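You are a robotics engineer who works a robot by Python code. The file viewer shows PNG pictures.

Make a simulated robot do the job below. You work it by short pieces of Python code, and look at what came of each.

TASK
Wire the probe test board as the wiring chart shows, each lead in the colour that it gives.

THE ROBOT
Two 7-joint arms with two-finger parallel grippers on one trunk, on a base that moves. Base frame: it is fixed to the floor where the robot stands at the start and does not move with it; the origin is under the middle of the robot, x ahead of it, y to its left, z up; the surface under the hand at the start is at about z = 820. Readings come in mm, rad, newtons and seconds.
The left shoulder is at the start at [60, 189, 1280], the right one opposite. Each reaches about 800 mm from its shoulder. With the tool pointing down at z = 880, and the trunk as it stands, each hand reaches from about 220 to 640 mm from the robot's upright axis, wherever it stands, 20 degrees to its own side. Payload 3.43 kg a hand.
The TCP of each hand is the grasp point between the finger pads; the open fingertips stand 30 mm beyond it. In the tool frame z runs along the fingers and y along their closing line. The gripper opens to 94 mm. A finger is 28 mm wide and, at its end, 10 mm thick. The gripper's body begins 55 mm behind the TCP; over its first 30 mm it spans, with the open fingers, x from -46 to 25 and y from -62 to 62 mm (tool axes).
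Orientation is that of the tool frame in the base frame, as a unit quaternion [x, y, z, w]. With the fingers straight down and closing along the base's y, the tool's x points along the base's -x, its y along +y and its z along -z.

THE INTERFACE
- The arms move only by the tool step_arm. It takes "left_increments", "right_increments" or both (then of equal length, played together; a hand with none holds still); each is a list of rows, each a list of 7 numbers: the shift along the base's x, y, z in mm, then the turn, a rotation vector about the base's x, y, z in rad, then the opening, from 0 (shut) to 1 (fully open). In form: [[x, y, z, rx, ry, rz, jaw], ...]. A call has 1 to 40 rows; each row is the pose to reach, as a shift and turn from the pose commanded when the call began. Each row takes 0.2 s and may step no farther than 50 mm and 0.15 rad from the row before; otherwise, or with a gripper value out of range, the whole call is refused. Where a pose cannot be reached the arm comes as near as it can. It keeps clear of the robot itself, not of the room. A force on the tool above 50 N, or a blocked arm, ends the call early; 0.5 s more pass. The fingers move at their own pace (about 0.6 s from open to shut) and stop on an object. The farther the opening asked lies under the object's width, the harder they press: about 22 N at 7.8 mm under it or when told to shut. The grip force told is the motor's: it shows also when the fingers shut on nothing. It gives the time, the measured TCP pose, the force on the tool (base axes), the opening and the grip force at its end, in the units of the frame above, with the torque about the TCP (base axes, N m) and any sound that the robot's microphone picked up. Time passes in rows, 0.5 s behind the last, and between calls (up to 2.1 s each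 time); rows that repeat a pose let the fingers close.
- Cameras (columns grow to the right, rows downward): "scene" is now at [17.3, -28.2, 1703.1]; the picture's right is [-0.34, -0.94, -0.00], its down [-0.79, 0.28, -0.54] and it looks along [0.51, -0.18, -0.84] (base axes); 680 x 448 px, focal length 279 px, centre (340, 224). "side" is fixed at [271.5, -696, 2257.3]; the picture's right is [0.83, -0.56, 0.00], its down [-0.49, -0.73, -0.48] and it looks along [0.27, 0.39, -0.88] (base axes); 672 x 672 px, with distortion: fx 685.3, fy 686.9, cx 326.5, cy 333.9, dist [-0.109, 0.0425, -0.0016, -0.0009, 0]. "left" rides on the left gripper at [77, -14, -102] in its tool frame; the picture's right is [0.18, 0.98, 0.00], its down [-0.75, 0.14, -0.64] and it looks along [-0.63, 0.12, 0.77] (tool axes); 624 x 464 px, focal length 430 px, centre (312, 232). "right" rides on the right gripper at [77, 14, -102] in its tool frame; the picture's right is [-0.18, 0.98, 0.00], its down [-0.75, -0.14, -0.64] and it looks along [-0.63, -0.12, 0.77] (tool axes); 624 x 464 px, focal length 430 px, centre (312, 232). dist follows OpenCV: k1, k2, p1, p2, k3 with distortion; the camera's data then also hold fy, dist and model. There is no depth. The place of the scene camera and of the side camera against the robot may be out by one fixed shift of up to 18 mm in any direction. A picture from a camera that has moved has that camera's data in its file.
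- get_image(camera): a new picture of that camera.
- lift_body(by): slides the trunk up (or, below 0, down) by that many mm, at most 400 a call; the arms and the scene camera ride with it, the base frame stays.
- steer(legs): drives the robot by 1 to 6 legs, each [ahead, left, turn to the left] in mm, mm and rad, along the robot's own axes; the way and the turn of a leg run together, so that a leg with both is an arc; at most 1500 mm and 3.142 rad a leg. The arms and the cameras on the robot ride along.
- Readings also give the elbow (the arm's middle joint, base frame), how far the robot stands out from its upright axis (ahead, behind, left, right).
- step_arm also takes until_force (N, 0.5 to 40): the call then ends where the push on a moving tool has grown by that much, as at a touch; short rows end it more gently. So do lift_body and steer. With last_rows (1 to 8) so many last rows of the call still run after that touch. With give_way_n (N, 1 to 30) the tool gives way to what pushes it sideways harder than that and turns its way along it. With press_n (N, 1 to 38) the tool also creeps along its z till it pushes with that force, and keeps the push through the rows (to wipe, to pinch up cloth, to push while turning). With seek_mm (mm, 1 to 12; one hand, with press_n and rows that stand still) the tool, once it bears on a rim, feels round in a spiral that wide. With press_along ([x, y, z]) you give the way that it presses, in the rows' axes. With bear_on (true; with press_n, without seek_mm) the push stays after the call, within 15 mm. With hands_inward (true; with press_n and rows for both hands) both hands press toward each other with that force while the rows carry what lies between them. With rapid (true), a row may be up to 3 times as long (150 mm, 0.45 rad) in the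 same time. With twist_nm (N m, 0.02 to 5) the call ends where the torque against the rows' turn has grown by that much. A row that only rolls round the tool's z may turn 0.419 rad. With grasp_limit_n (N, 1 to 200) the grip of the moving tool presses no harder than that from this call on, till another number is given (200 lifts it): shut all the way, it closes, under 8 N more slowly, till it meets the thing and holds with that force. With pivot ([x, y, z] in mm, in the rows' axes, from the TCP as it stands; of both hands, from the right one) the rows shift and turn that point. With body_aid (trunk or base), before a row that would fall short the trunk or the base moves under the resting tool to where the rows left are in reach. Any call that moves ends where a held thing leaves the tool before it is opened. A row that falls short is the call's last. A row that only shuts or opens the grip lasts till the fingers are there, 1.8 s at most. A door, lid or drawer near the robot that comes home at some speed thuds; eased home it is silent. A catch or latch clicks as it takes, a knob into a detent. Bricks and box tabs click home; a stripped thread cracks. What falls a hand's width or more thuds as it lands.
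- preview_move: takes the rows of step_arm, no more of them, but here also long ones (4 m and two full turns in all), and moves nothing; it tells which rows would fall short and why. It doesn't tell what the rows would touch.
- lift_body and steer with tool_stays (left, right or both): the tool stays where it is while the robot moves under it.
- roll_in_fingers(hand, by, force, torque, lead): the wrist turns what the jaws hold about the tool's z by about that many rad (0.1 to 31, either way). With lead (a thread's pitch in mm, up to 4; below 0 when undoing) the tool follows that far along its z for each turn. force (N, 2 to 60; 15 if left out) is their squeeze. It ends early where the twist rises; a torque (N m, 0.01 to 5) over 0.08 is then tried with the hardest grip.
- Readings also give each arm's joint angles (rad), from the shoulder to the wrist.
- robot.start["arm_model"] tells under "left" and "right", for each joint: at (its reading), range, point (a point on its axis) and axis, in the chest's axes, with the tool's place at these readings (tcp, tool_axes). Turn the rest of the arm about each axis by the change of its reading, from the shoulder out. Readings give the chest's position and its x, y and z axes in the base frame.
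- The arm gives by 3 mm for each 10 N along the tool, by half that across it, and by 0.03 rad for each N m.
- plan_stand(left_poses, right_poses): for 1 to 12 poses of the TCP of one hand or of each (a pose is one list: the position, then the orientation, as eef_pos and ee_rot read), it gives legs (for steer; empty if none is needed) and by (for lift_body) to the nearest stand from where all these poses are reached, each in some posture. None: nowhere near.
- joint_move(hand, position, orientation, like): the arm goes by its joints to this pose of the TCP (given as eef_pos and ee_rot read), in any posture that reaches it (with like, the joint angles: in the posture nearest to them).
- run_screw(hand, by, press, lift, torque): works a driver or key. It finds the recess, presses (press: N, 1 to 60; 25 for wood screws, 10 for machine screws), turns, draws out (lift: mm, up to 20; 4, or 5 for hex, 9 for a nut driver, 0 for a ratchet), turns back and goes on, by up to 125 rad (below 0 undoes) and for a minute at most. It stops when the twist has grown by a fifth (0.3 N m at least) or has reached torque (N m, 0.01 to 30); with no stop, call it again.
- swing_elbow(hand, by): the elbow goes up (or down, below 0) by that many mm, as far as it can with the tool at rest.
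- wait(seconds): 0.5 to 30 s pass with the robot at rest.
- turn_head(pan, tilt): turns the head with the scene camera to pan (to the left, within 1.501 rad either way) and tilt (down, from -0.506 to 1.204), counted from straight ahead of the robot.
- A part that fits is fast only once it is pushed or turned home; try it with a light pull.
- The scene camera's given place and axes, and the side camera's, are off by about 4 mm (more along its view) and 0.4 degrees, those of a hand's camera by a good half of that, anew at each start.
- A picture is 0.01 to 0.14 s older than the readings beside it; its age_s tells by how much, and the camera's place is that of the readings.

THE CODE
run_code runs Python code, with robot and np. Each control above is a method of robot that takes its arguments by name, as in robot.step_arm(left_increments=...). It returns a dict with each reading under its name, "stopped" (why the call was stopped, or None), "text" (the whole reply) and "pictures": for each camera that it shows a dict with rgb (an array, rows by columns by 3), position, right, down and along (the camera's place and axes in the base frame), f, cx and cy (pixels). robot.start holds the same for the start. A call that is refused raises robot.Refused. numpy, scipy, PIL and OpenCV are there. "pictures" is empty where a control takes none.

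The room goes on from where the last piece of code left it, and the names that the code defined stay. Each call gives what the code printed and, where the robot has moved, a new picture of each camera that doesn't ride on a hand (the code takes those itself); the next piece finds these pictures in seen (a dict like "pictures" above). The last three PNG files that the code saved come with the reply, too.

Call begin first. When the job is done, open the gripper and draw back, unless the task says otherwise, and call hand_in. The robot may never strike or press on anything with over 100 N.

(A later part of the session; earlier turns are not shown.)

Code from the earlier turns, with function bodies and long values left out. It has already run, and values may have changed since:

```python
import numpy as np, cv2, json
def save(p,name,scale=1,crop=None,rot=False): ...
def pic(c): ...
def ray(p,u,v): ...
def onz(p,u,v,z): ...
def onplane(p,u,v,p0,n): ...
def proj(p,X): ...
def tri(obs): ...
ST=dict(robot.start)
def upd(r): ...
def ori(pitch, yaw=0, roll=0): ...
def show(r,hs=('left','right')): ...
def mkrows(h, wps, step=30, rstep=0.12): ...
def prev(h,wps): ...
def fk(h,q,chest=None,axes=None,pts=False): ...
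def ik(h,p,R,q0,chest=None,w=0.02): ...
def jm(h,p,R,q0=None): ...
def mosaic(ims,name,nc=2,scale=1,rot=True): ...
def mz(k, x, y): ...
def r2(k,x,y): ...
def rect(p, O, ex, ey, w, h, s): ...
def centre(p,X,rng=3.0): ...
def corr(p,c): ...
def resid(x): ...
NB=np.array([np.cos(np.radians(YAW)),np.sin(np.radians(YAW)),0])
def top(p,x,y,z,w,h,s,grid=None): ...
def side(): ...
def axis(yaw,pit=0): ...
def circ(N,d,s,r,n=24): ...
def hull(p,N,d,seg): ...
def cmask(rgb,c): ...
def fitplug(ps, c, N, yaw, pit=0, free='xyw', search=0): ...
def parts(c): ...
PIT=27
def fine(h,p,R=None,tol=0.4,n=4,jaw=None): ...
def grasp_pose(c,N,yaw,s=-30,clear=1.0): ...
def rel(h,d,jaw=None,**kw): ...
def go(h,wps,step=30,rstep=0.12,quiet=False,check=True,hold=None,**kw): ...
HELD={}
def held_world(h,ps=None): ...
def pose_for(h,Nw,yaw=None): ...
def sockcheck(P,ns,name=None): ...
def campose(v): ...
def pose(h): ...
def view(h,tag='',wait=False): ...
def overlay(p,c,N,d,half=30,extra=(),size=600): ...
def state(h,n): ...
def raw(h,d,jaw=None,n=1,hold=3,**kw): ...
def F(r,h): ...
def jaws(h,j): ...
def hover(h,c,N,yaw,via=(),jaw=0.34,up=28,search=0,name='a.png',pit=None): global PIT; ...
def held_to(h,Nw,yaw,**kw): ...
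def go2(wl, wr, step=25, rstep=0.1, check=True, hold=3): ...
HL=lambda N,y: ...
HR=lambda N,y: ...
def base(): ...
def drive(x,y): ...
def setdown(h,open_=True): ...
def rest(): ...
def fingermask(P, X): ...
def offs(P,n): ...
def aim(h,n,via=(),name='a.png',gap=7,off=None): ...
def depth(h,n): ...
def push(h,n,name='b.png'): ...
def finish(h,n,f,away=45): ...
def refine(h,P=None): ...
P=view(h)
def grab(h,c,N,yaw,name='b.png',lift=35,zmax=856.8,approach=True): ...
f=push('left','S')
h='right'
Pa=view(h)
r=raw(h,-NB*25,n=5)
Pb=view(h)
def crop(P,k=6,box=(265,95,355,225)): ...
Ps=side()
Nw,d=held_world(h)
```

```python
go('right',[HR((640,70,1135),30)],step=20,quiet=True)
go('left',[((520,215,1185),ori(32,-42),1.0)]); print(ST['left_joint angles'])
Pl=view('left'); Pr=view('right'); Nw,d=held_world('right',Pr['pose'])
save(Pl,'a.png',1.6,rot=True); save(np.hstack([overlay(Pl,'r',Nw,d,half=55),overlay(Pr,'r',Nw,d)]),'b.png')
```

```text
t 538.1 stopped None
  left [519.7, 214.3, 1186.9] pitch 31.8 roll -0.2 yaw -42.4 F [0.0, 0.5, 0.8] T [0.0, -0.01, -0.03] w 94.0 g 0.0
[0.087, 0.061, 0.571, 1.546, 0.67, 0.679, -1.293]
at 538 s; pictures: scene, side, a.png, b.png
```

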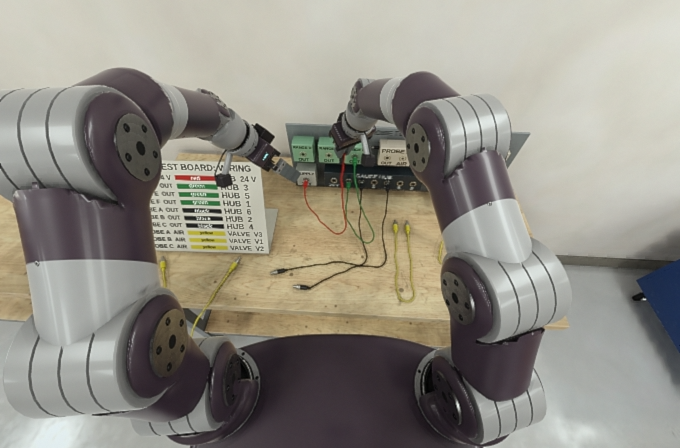

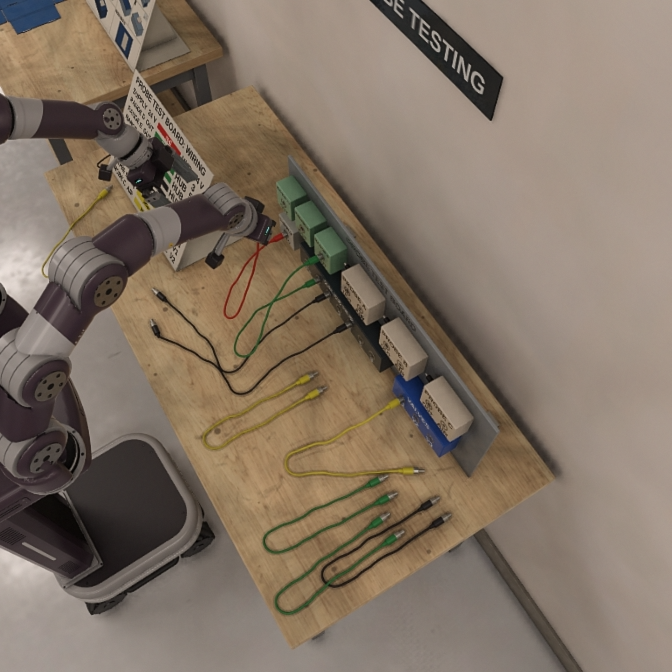

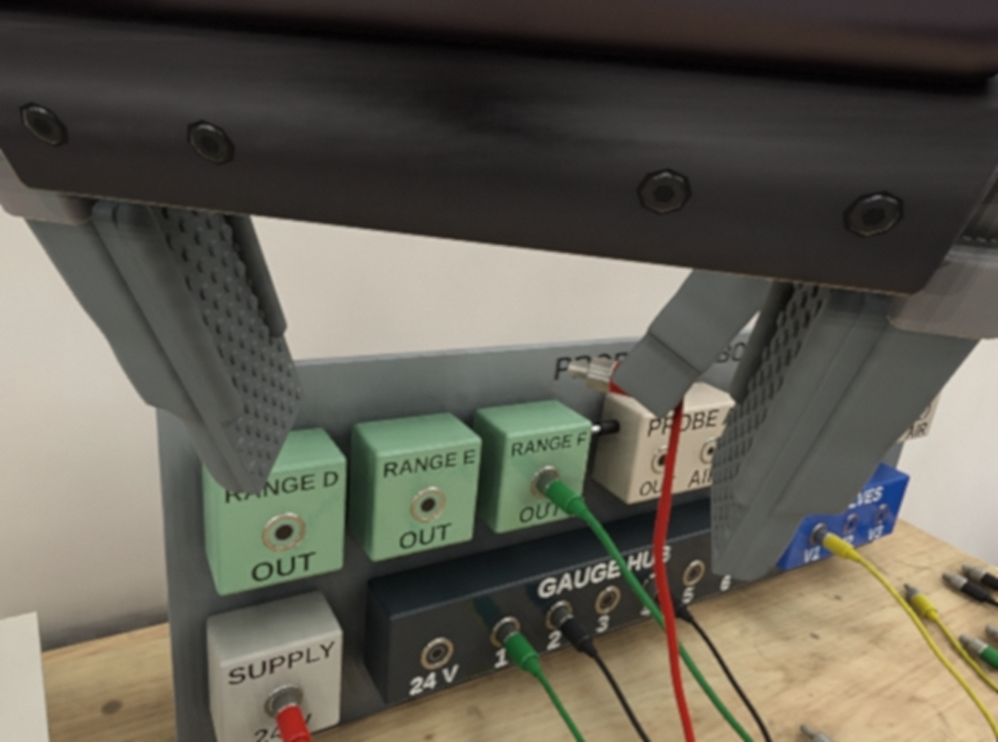

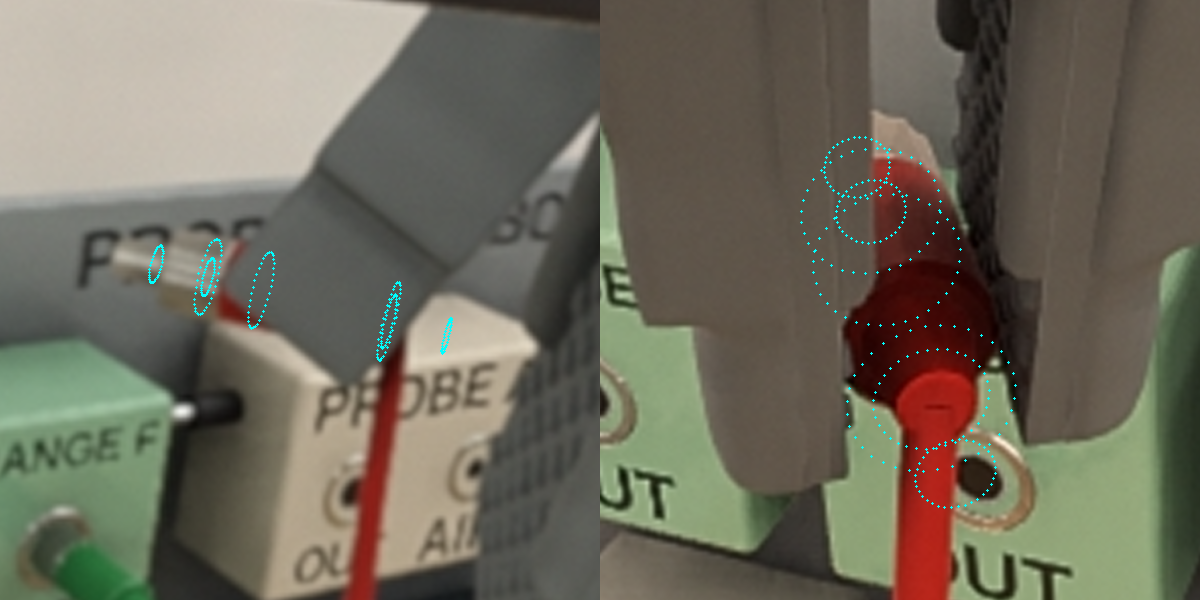

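```python
HELD['right']['N']=HELD['right']['N']+HELD['right']['d']*8.0; refine('right',Pr)
Nw,d=held_world('right',Pr['pose']); save(np.hstack([overlay(Pl,'r',Nw,d,half=55),overlay(Pr,'r',Nw,d)]),'b.png')
go('left',[((500,300,1230),ori(18,0),0.32)],quiet=True)
aim('right','H24',via=[HR((660,105,1090),-3),HR((675,105,930),-3)])
```

```text
seat shift -0.2
 aim H24 {'H3': [-0.6, 0.6, 0.2]} err -0.3 0.9 depth -17.1
 aim H24 {'H3': [-1.3, 0.2, 0.2]} err 0.8 -0.3 depth -17.2
 aim H24 {'H3': [-1.2, 0.2, 0.2]} err 0.8 -0.4 depth -17.2
 aim H24 {'H3': [-0.4, 0.9, 0.2]} err 0.5 0.8 depth -16.2
at 549 s; pictures: scene, side, b.png, a.png
```

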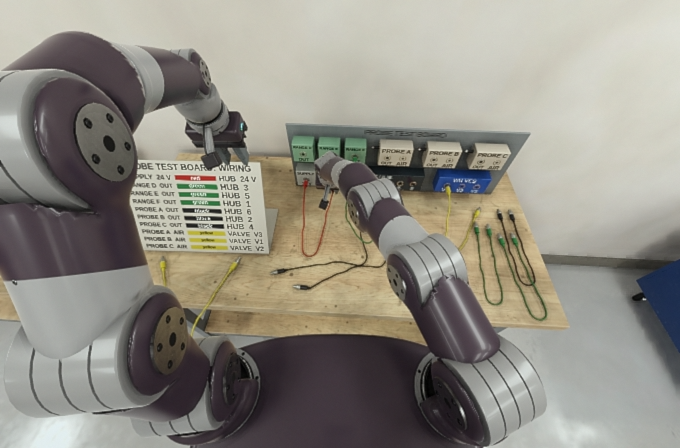

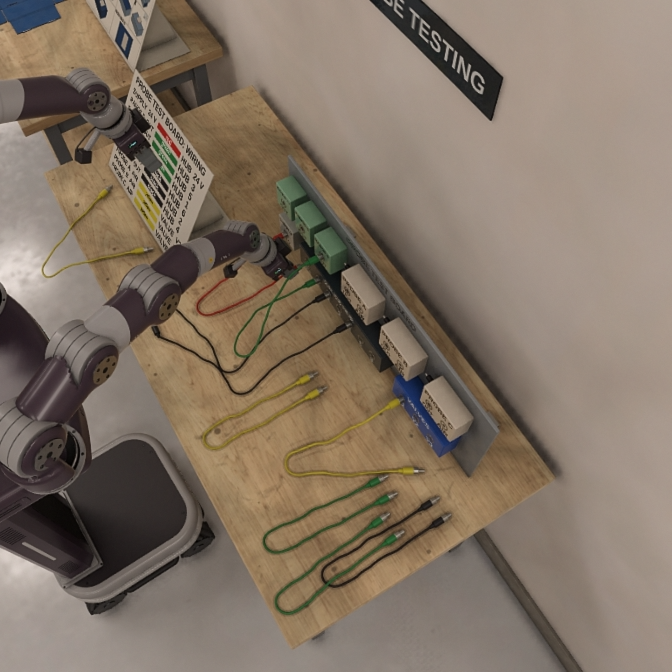

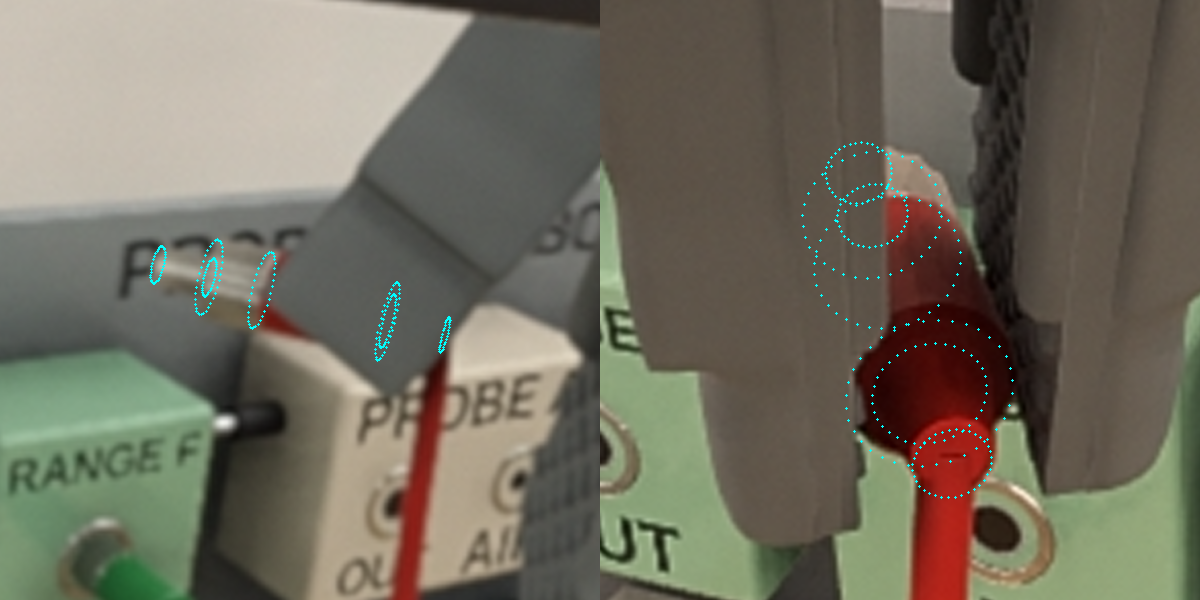

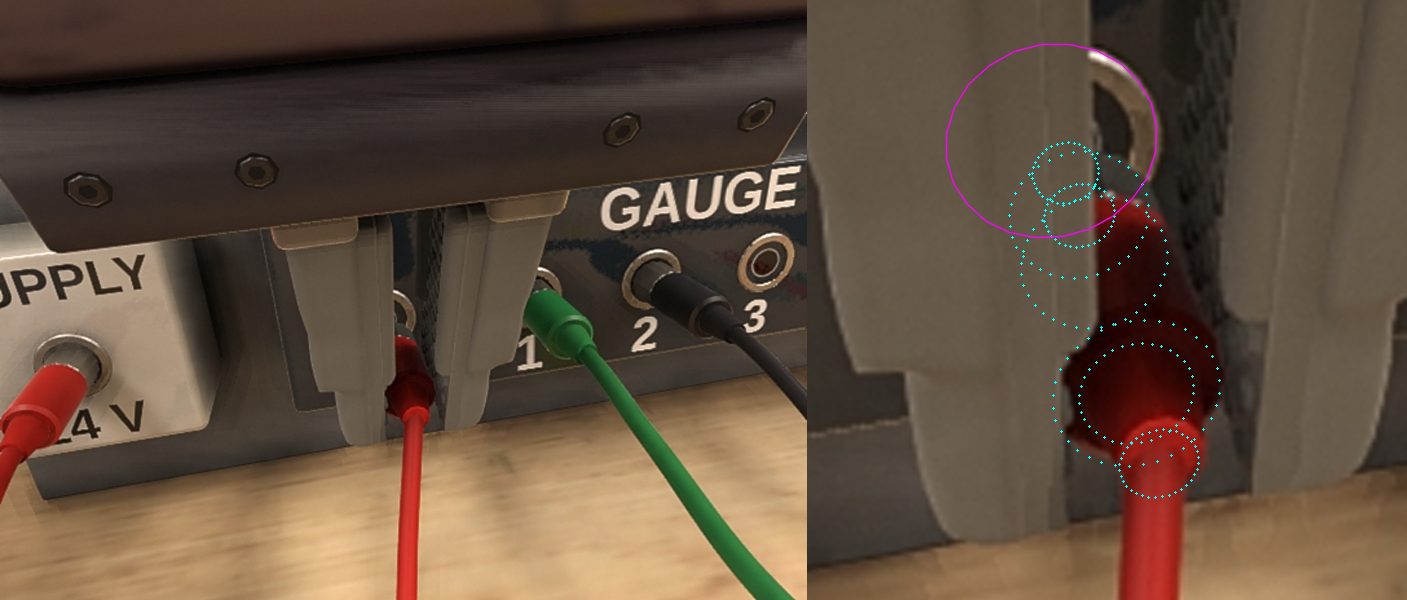

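```python
f=push('right','H24'); finish('right','H24',f)
go('right',[((640,105,1090),None),((590,110,1130),None)],quiet=True)
save(view('right'),'a.png',1.6,rot=True)
```

```text
stage1 depth -3.6 y -0.7 z 0.4 stopped [-0.5, 0.1, 0.5]
   HEARD snap
 stage2 depth 1.6 y 0.6 z -0.5 [-12.72   1.03   0.85] snap True
 pull 5.5 N depth 1.6 -> 0.4
at 565 s; pictures: scene, side, b.png, a.png
```

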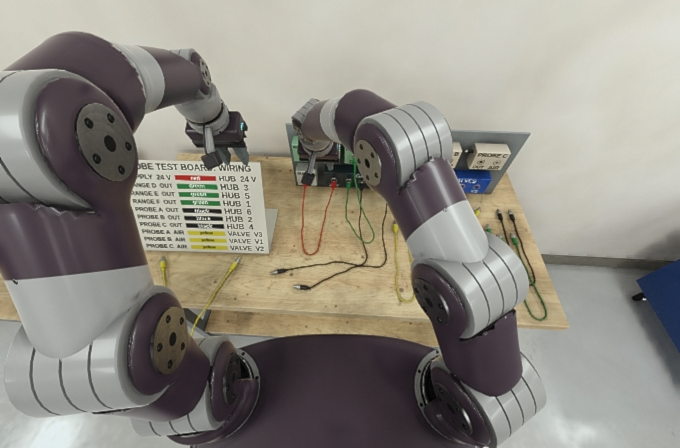

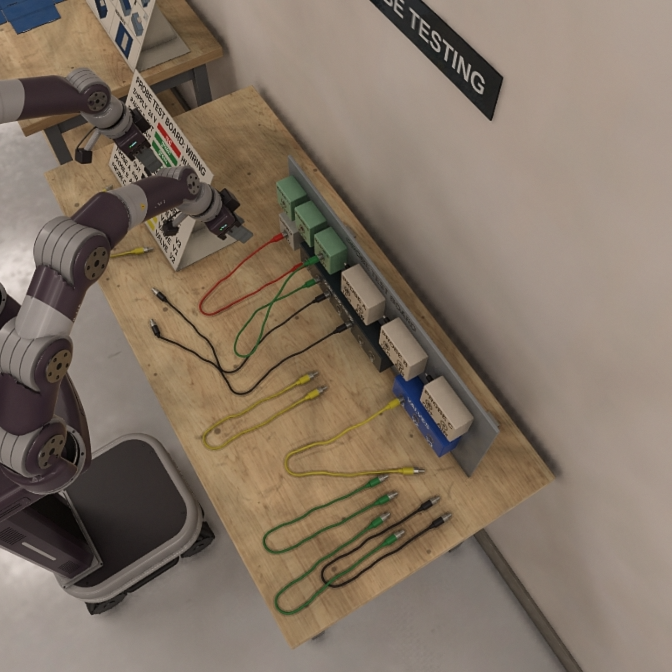

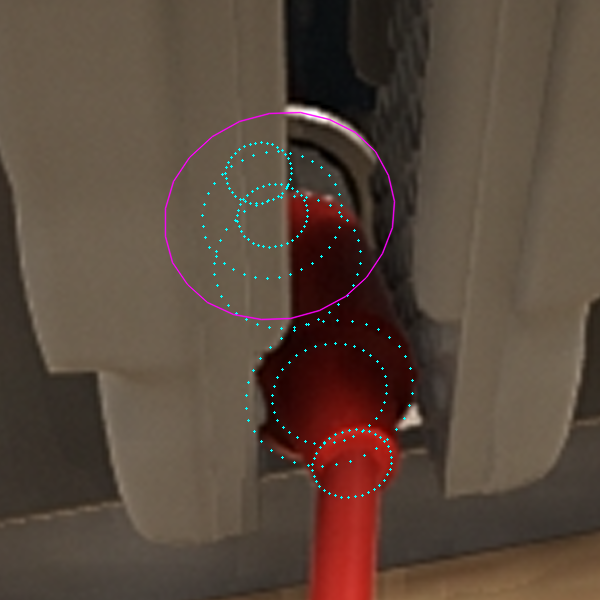

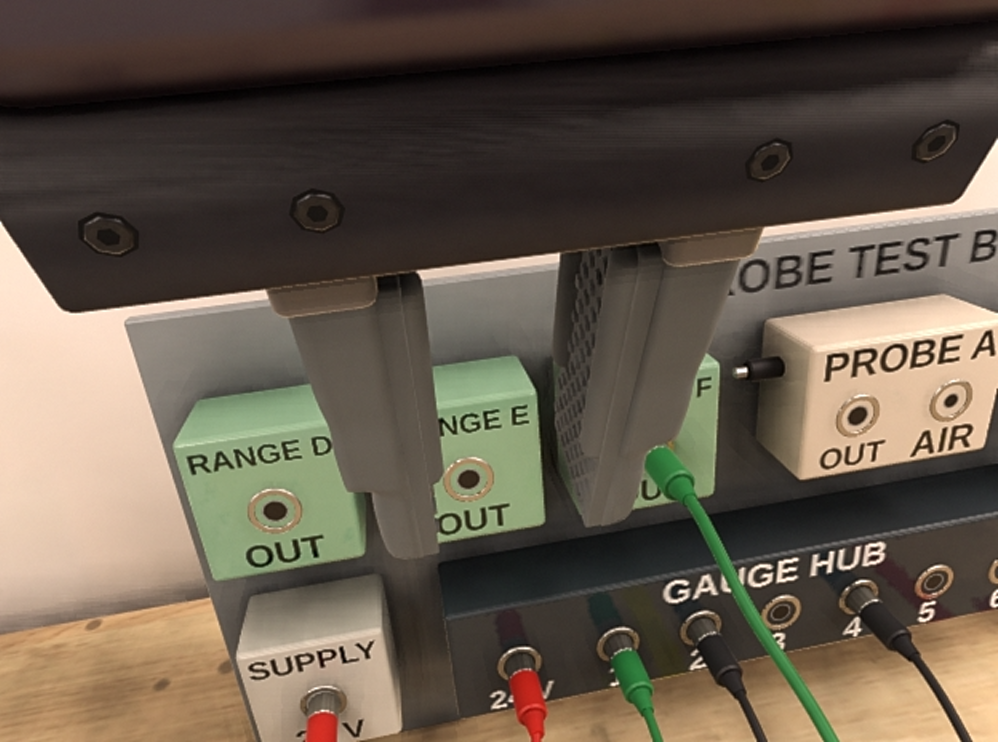

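```python
rest_y=None
b=base(); go2([(np.array([560,200,1180.]),ori(24,0))],[(np.array([570,-80,1130.]),ori(25,0))],step=30)
drive(-45,-440)
N,yw=hover('left','g',(597,-418.5),-8,via=[((530,-390,1020),ori(PIT,0))],jaw=0.28,search=6)
```

```text
t 567.0 stopped None
  left [559.5, 197.1, 1180.4] pitch 23.9 roll 0.2 yaw -0.2 F [0.1, 0.1, 0.3] T [-0.02, 0.03, 0.01] w 29.7 g 0.0
  right [569.6, -81.9, 1129.0] pitch 25.0 roll -0.1 yaw -0.0 F [-0.2, 0.4, -0.5] T [0.01, 0.0, -0.01] w 29.4 g 0.0
   [-0.143, 0.241, 0.421, 1.452, -0.106, 0.616, 0.218] [-0.099, 0.415, 0.265, 1.606, -0.106, 0.421, 0.185] 
base [-48.6, -434.7, -0.004] None 
left plug [ 596.8 -417.1  829.1] yaw -7.8 score 235 [-0.319, 0.991, 0.602, 0.935, -0.569, 0.171, 0.728]
at 574 s; pictures: scene, side, a.png
```

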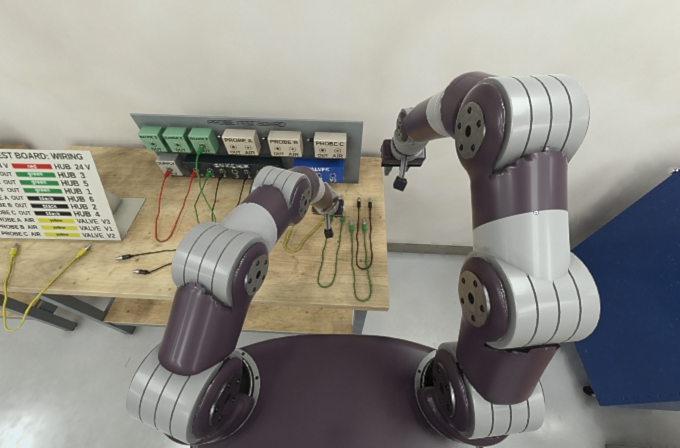

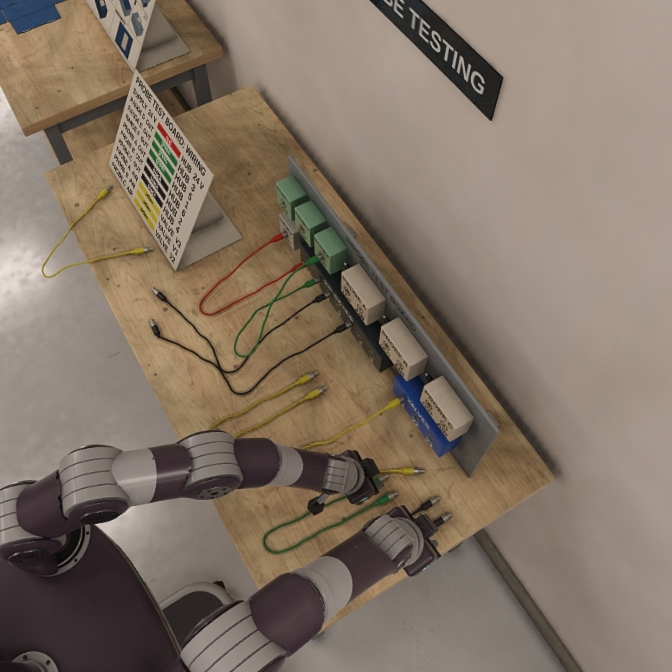

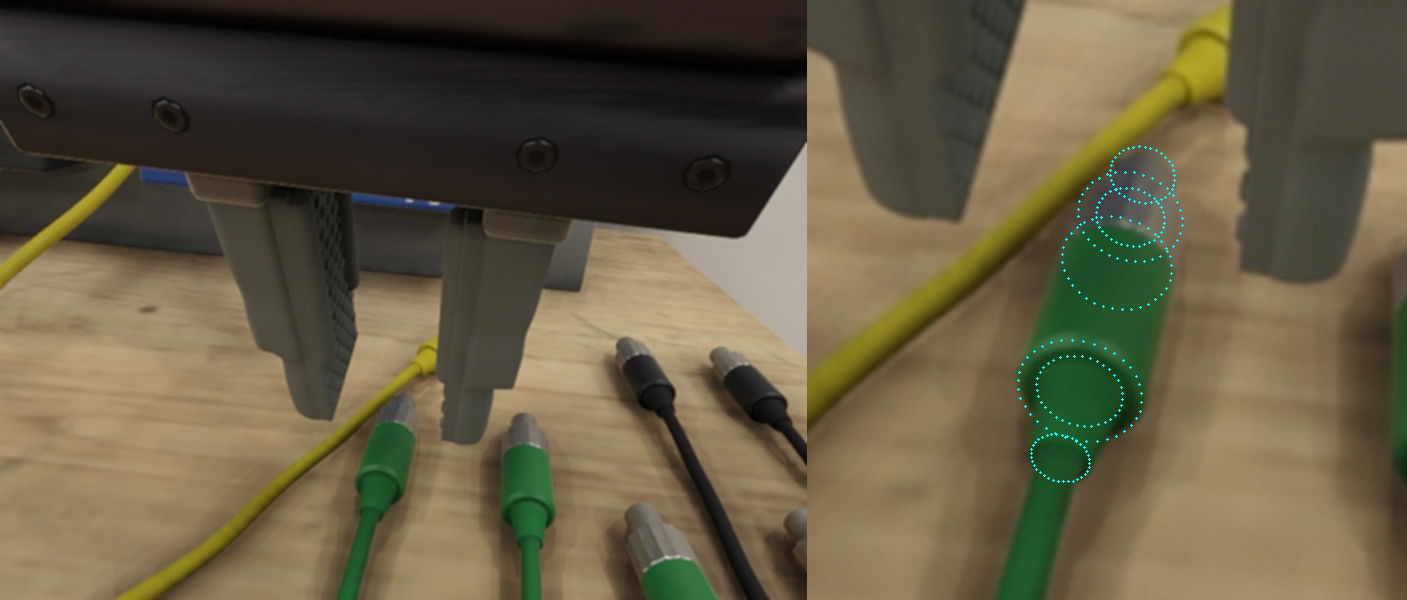

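```python
grab('left','g',N,yw)
go('left',[HL((590,-365,900),5),HL((560,-290,945),12)],step=15)
N,yw=hover('right','g',(591,-460),-8,via=[((520,-480,1000),ori(PIT,0))],jaw=0.28,up=32,search=12)
```

```text
touch z 853.6 stopped [-0.9, 0.6, 1.1]
width 13.4 fw 29.0 down 24.2
 seat shift -1.6
t 584.0 stopped None
  left [532.9, -297.3, 973.4] pitch 27.5 roll -0.2 yaw 12.0 F [-0.3, 0.2, -0.2] T [-0.01, -0.02, -0.03] w 13.4 g 21.6
right plug [ 606.3 -445.7  829.1] yaw -15.9 score 53 [-0.405, 1.012, 0.599, 0.876, -0.799, 0.335, 1.253]
at 587 s; pictures: scene, side, b.png, a.png
```

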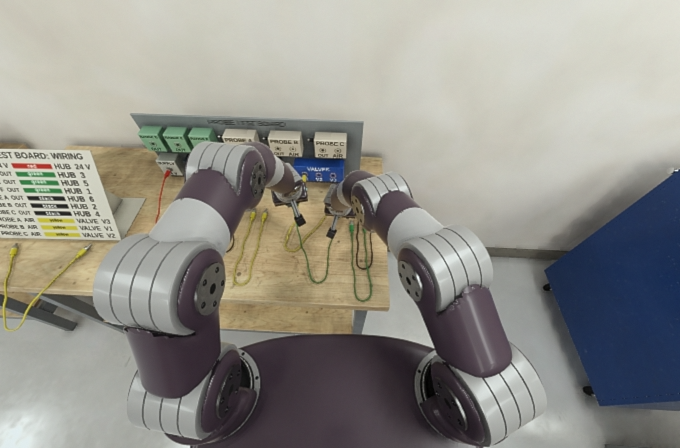

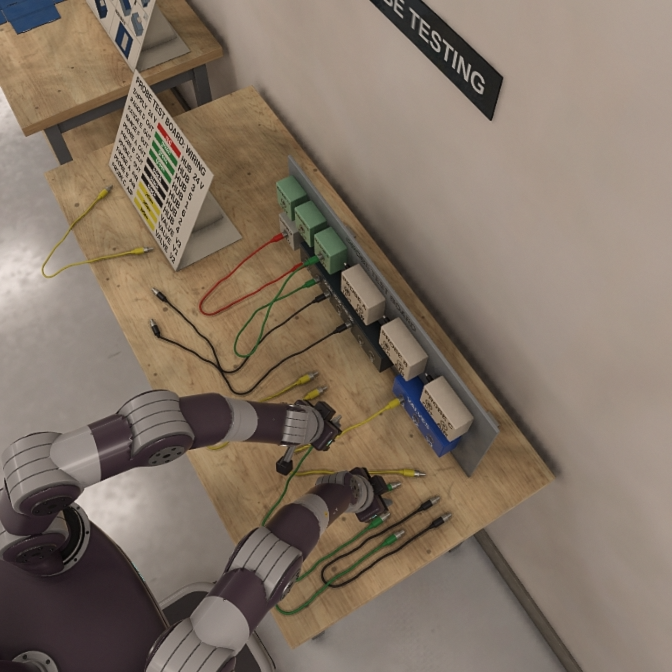

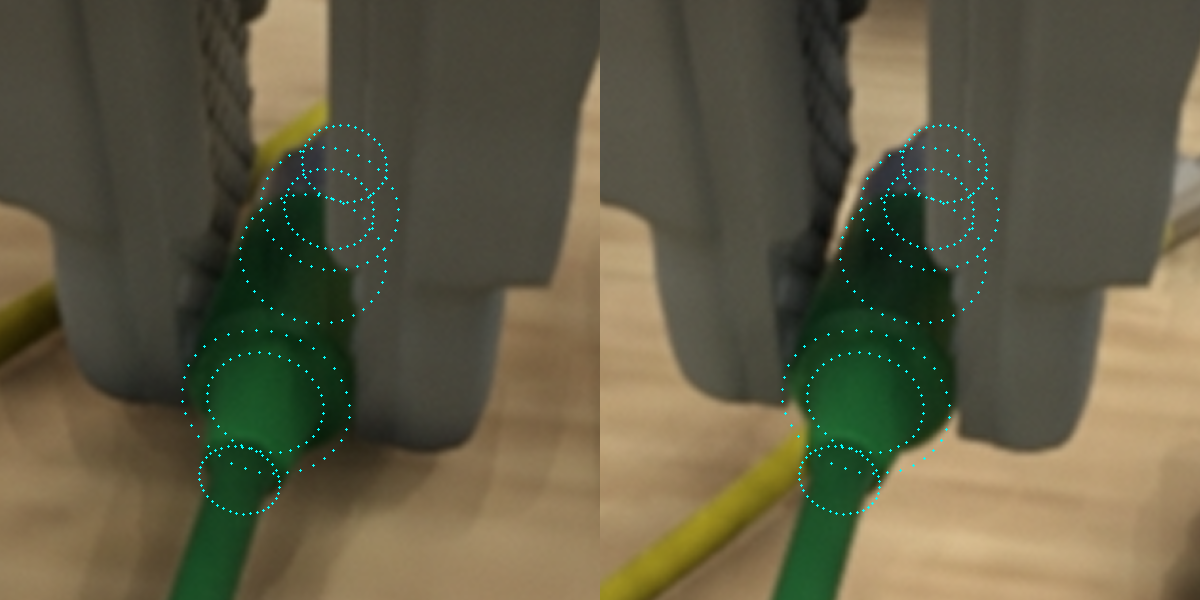

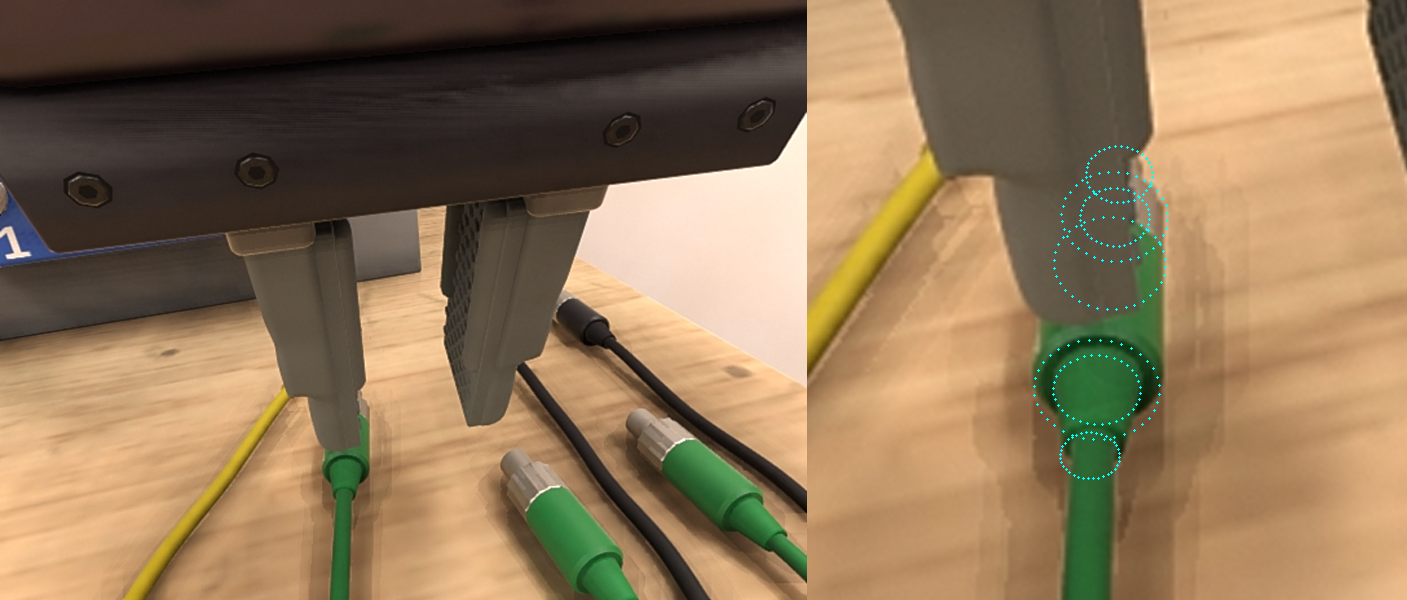

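```python
N,yw=hover('right','g',N,-13,jaw=0.28,up=32,search=6)
grab('right','g',N,yw)
go2([HL((575,-290,1040),8),HL((560,-290,1135),5)],[HR((590,-460,960),-10),HR((560,-490,1135),-8)],step=18)
```

```text
right plug [ 610.9 -445.7  829.1] yaw -14.0 score 226 [-0.431, 1.145, 0.463, 0.789, -0.679, 0.45, 1.227]
touch z 853.4 stopped [0.3, -0.9, -0.5]
width 13.6 fw 31.6 down 25.0
 seat shift -0.6
t 599.9 stopped None
  left [535.8, -294.6, 1159.9] pitch 27.1 roll -0.2 yaw 5.3 F [-0.6, -0.3, 0.4] T [-0.03, -0.01, 0.01] w 13.4 g 21.8
  right [525.6, -484.4, 1160.3] pitch 27.5 roll 0.3 yaw -8.2 F [-1.4, 0.0, 0.4] T [0.02, -0.01, -0.01] w 13.6 g 22.4
   [-0.115, 0.311, 0.454, 1.388, -0.185, 0.531, 0.351] [-0.361, 0.384, 0.417, 1.312, -0.379, 0.63, 0.761]
at 600 s; pictures: scene, side, a.png, b.png
```

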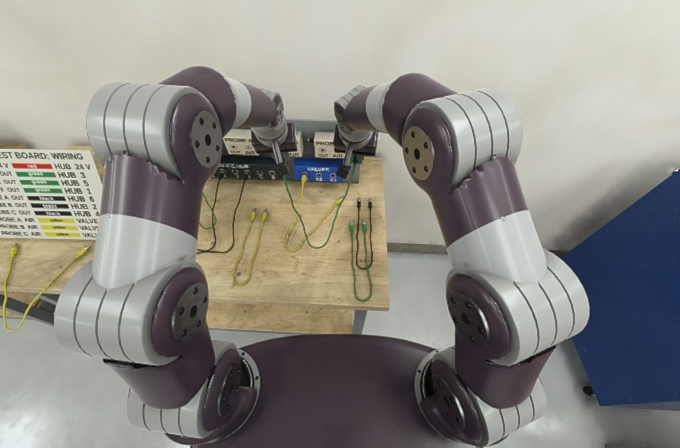

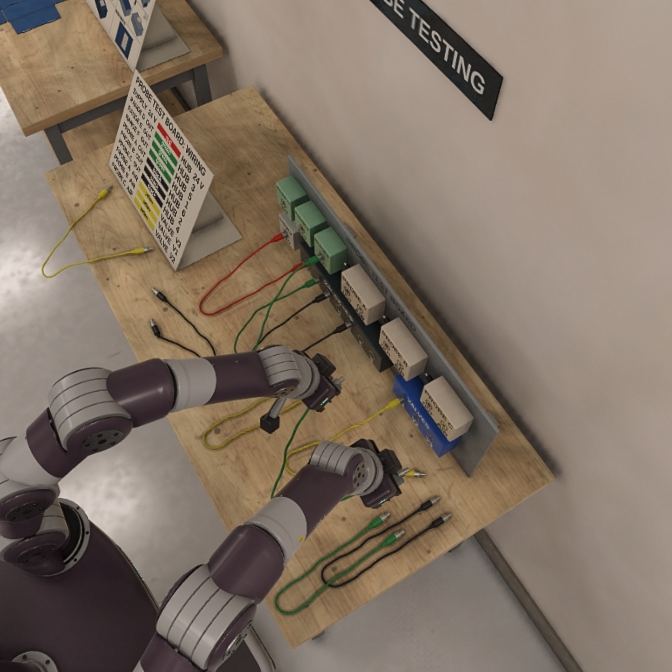

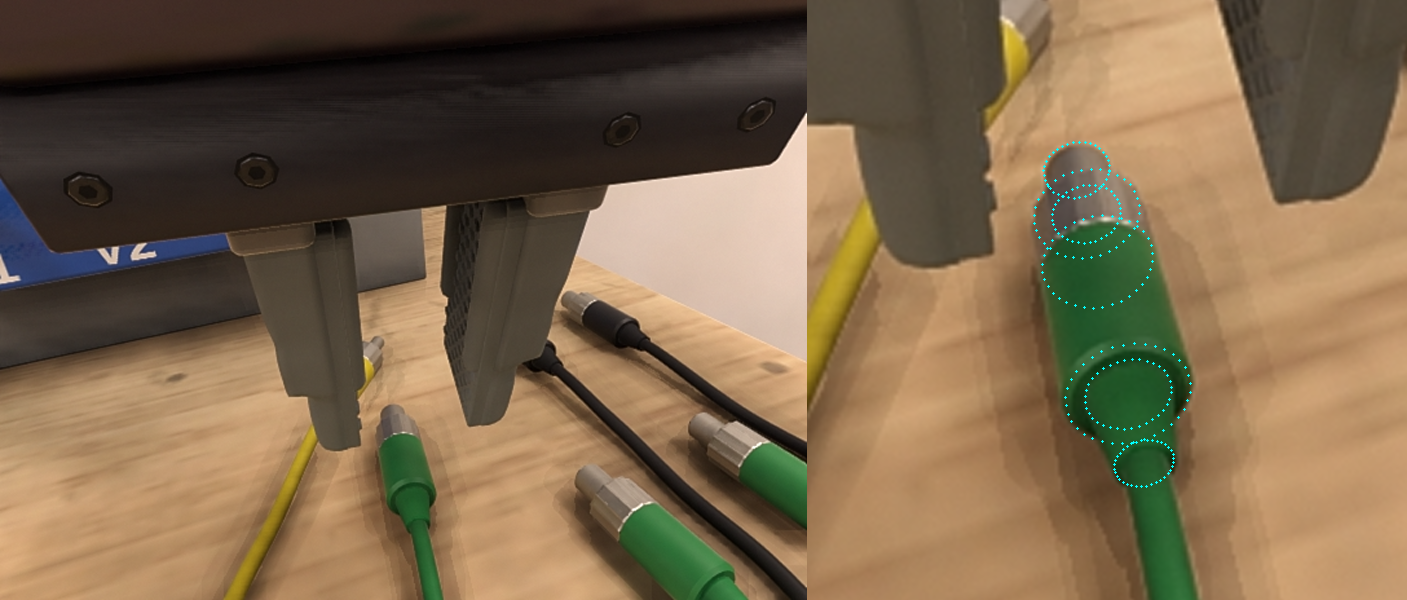

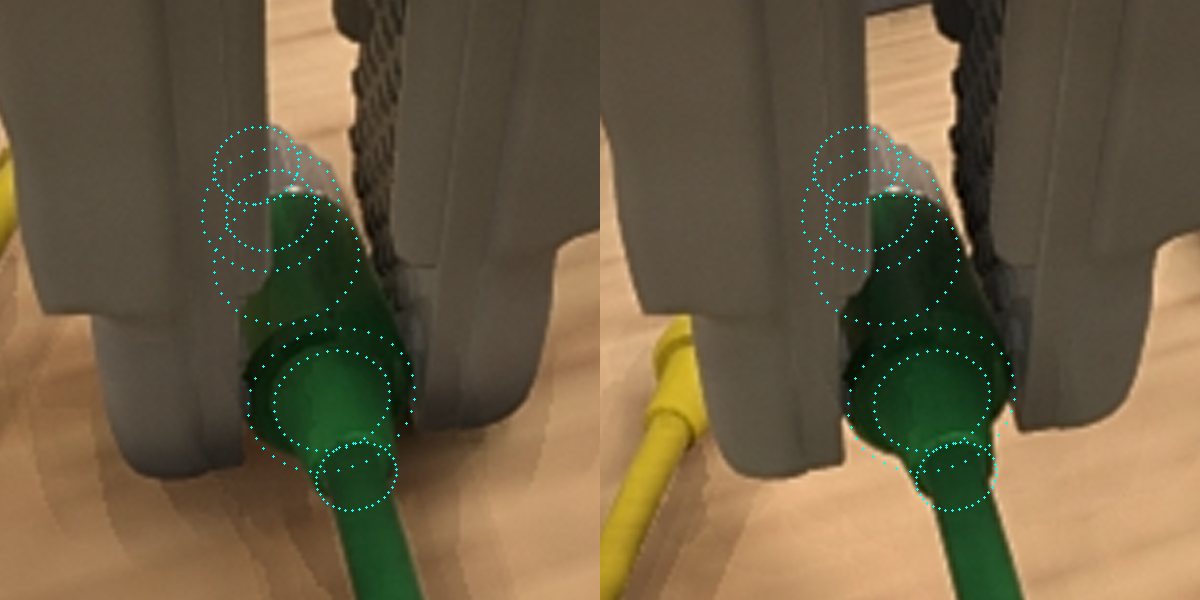

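```python
drive(-45,5); drive(8,10)
go2([HL((630,150,1090),8)],[HR((650,-78,1040),-3)],step=20)
aim('right','H3',via=[HR((665,-75,930),-3)])
save(pic('scene'),'c.png',3,(200,110,480,330))
```

```text
base [-41.7, -5.1, -0.001] None 
base [10.4, 12.3, -0.001] None 
t 606.8 stopped None
  left [601.3, 145.3, 1115.6] pitch 27.0 roll -0.1 yaw 7.8 F [-0.5, -1.0, -0.7] T [0.03, -0.02, 0.0] w 13.4 g 22.2
  right [619.6, -76.2, 1064.7] pitch 27.0 roll 0.1 yaw -3.3 F [0.9, -0.2, -0.4] T [-0.01, -0.01, 0.01] w 13.6 g 22.3
   [-0.155, 0.415, 0.49, 1.321, -0.281, 0.473, 0.51] [-0.227, 0.593, 0.461, 1.236, -0.323, 0.414, 0.555] 
 aim H3 {'H5': [0.3, 0.3, 0.1], 'H6': [0.5, 0.3, 0.1]} err -1.2 0.6 depth -18.8
 aim H3 {'H5': [0.8, 1.7, 0.1], 'H6': [1.0, 1.7, 0.1]} err 0.7 0.3 depth -17.7
 aim H3 {'H5': [0.7, 0.6, 0.1]} err -0.7 0.2 depth -17.9
 aim H3 {'H5': [0.7, 0.6, 0.1]} err -0.7 0.2 depth -17.9
at 613 s; pictures: scene, side, a.png, c.png
```

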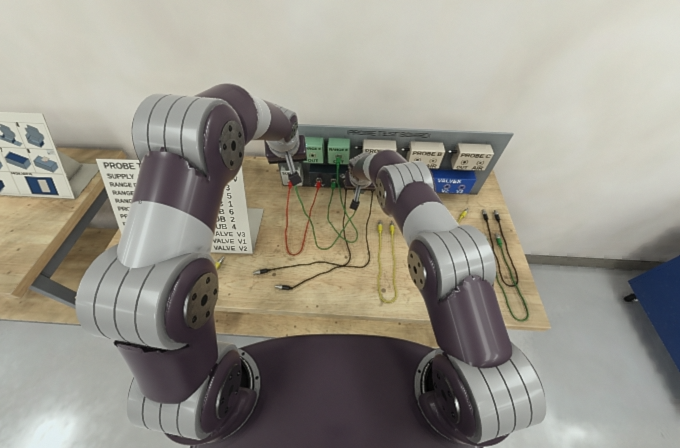

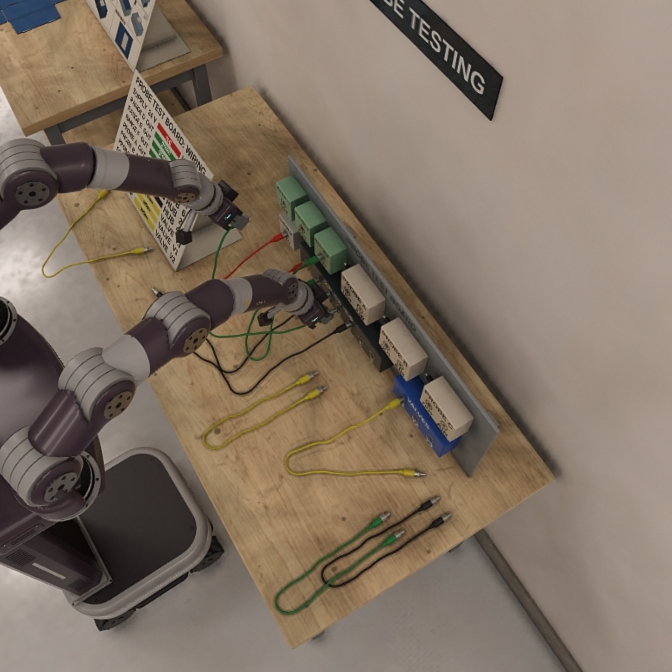

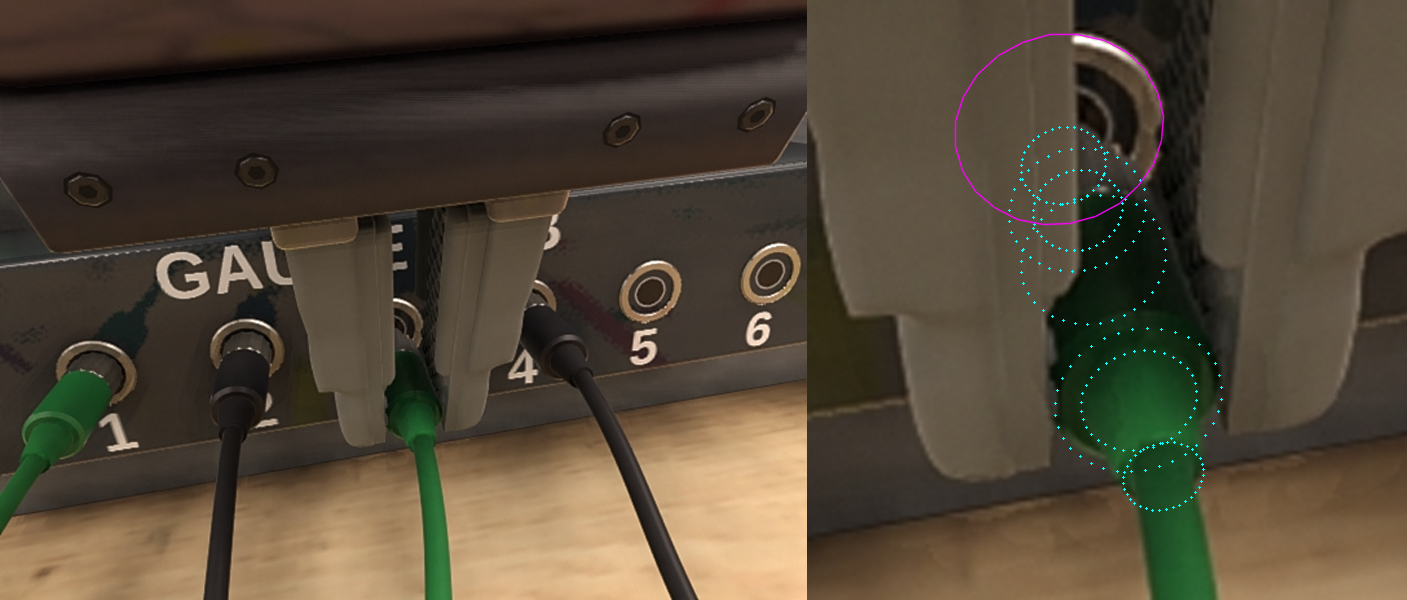

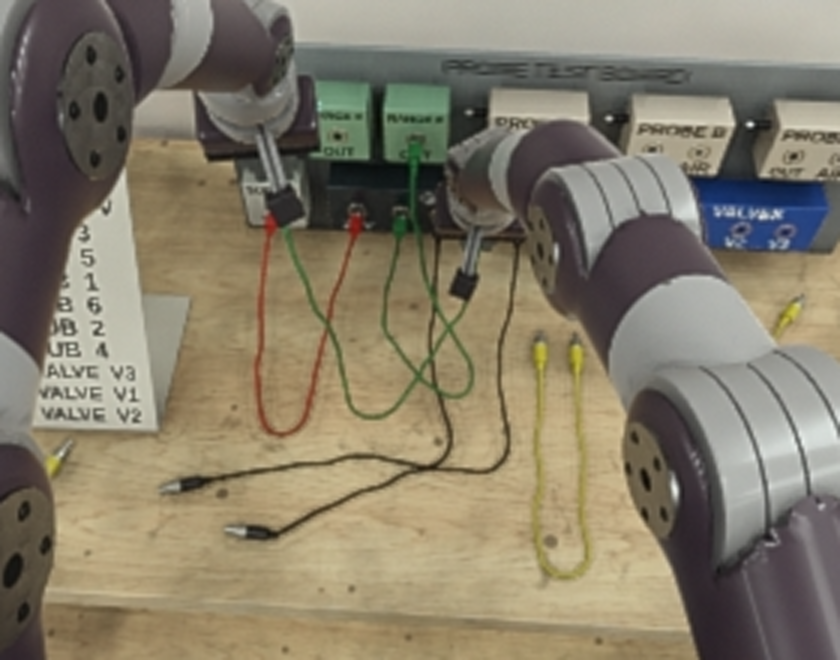

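```python
f=push('right','H3'); finish('right','H3',f)
go('right',[((640,-85,1060),None),((580,-170,1130),ori(25,0))],quiet=True)
refine('left')
aim('left','D',via=[HL((670,180,1040),-2)])
```

```text
stage1 depth -6.3 y 1.1 z 1.5 stopped [-1.3, 0.1, 0.4]
   HEARD snap
 stage2 depth -1.5 y 0.4 z 1.0 [-17.65  -0.56   2.99] snap True
 pull 6.4 N depth -1.5 -> -2.3
 seat shift -0.4
 aim D {'E': [-0.4, -0.6, 0.1]} err 0.6 0.2 depth -17.9
at 632 s; pictures: scene, side, b.png, a.png
```

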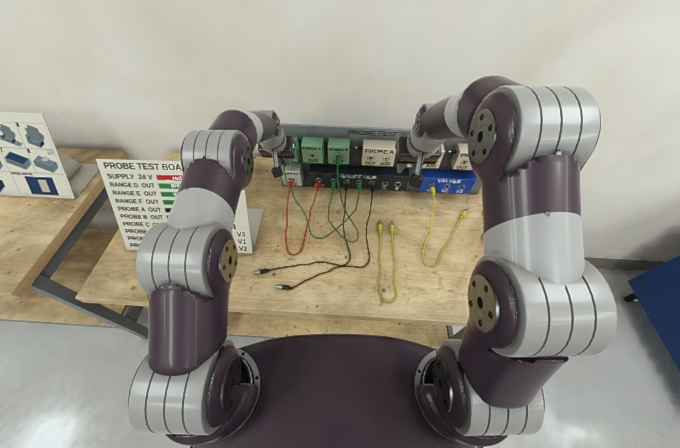

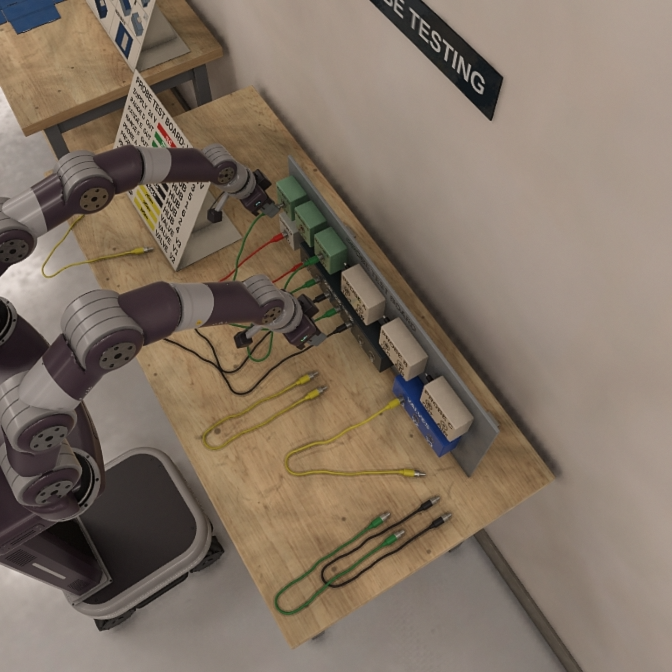

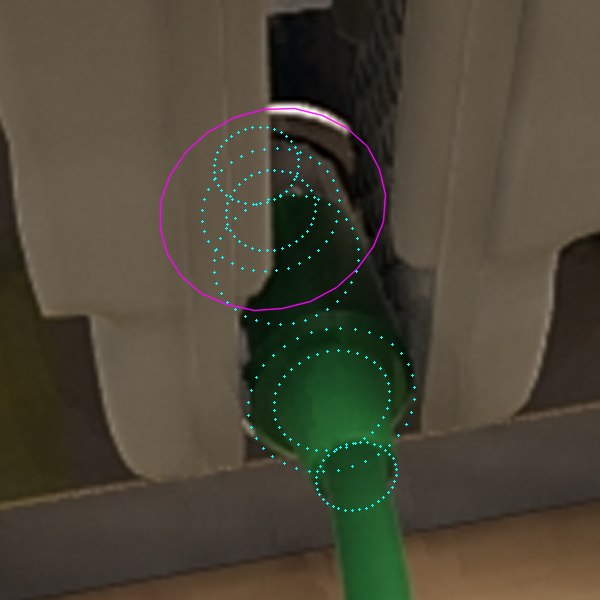

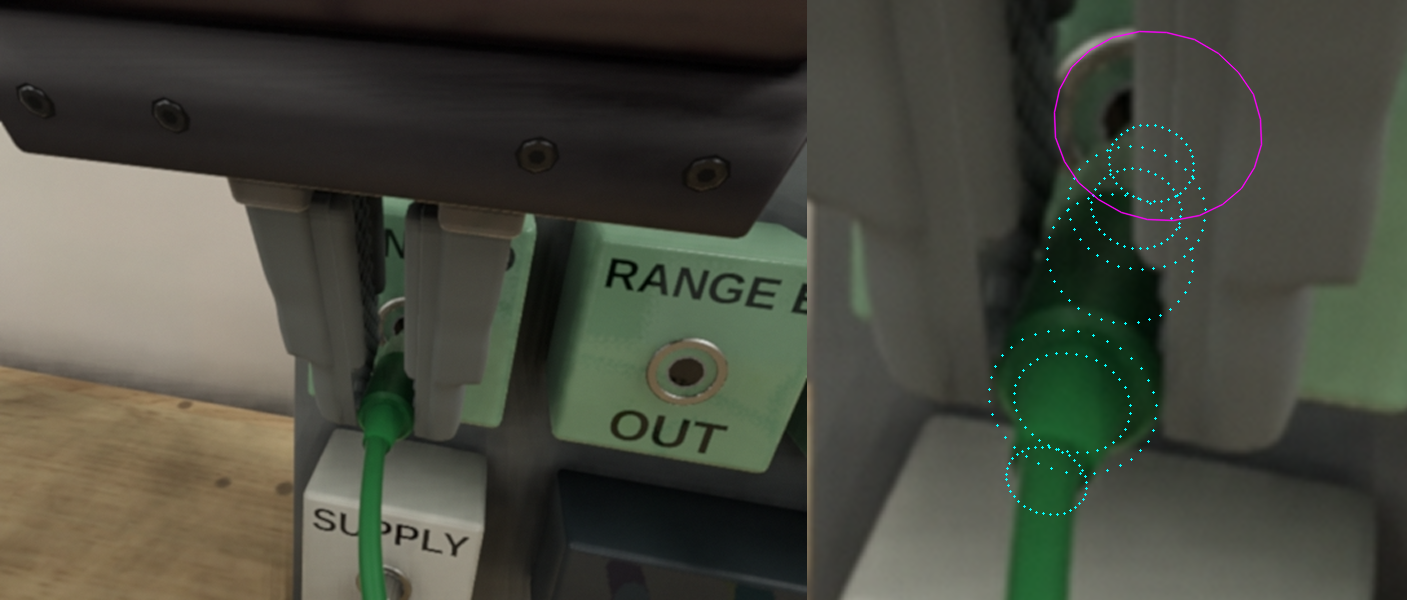

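```python
HELD['left']['N']=HELD['left']['N']+HELD['left']['d']*2.5
f=push('left','D'); finish('left','D',f)
go('left',[((620,180,1140),None),((560,170,1180),ori(24,0))],quiet=True)
save(view('left'),'c.png',1.6,rot=True)
drive(0,-215)
P=side(); save(top(P,560,-330,829,600,560,2,50),'a.png')
```

```text
stage1 depth -12.1 y -0.7 z -1.1 stopped [-3.5, 0.7, -1.7]
Traceback (most recent call last):
  File "code74", line 3, in <module>
    f=push('left','D'); finish('left','D',f)
  File "code40", line 41, in push
    save(overlay(view(h),c,*held_world(h),extra=[circ(SK[n],NB,0,11.5)]),name); raise RuntimeError('not in the hole')
                                                                                ^^^^^^^^^^^^^^^^^^^^^^^^^^^^^^^^^^^^^
RuntimeError: not in the hole
at 634 s; pictures: scene, side, b.png
```

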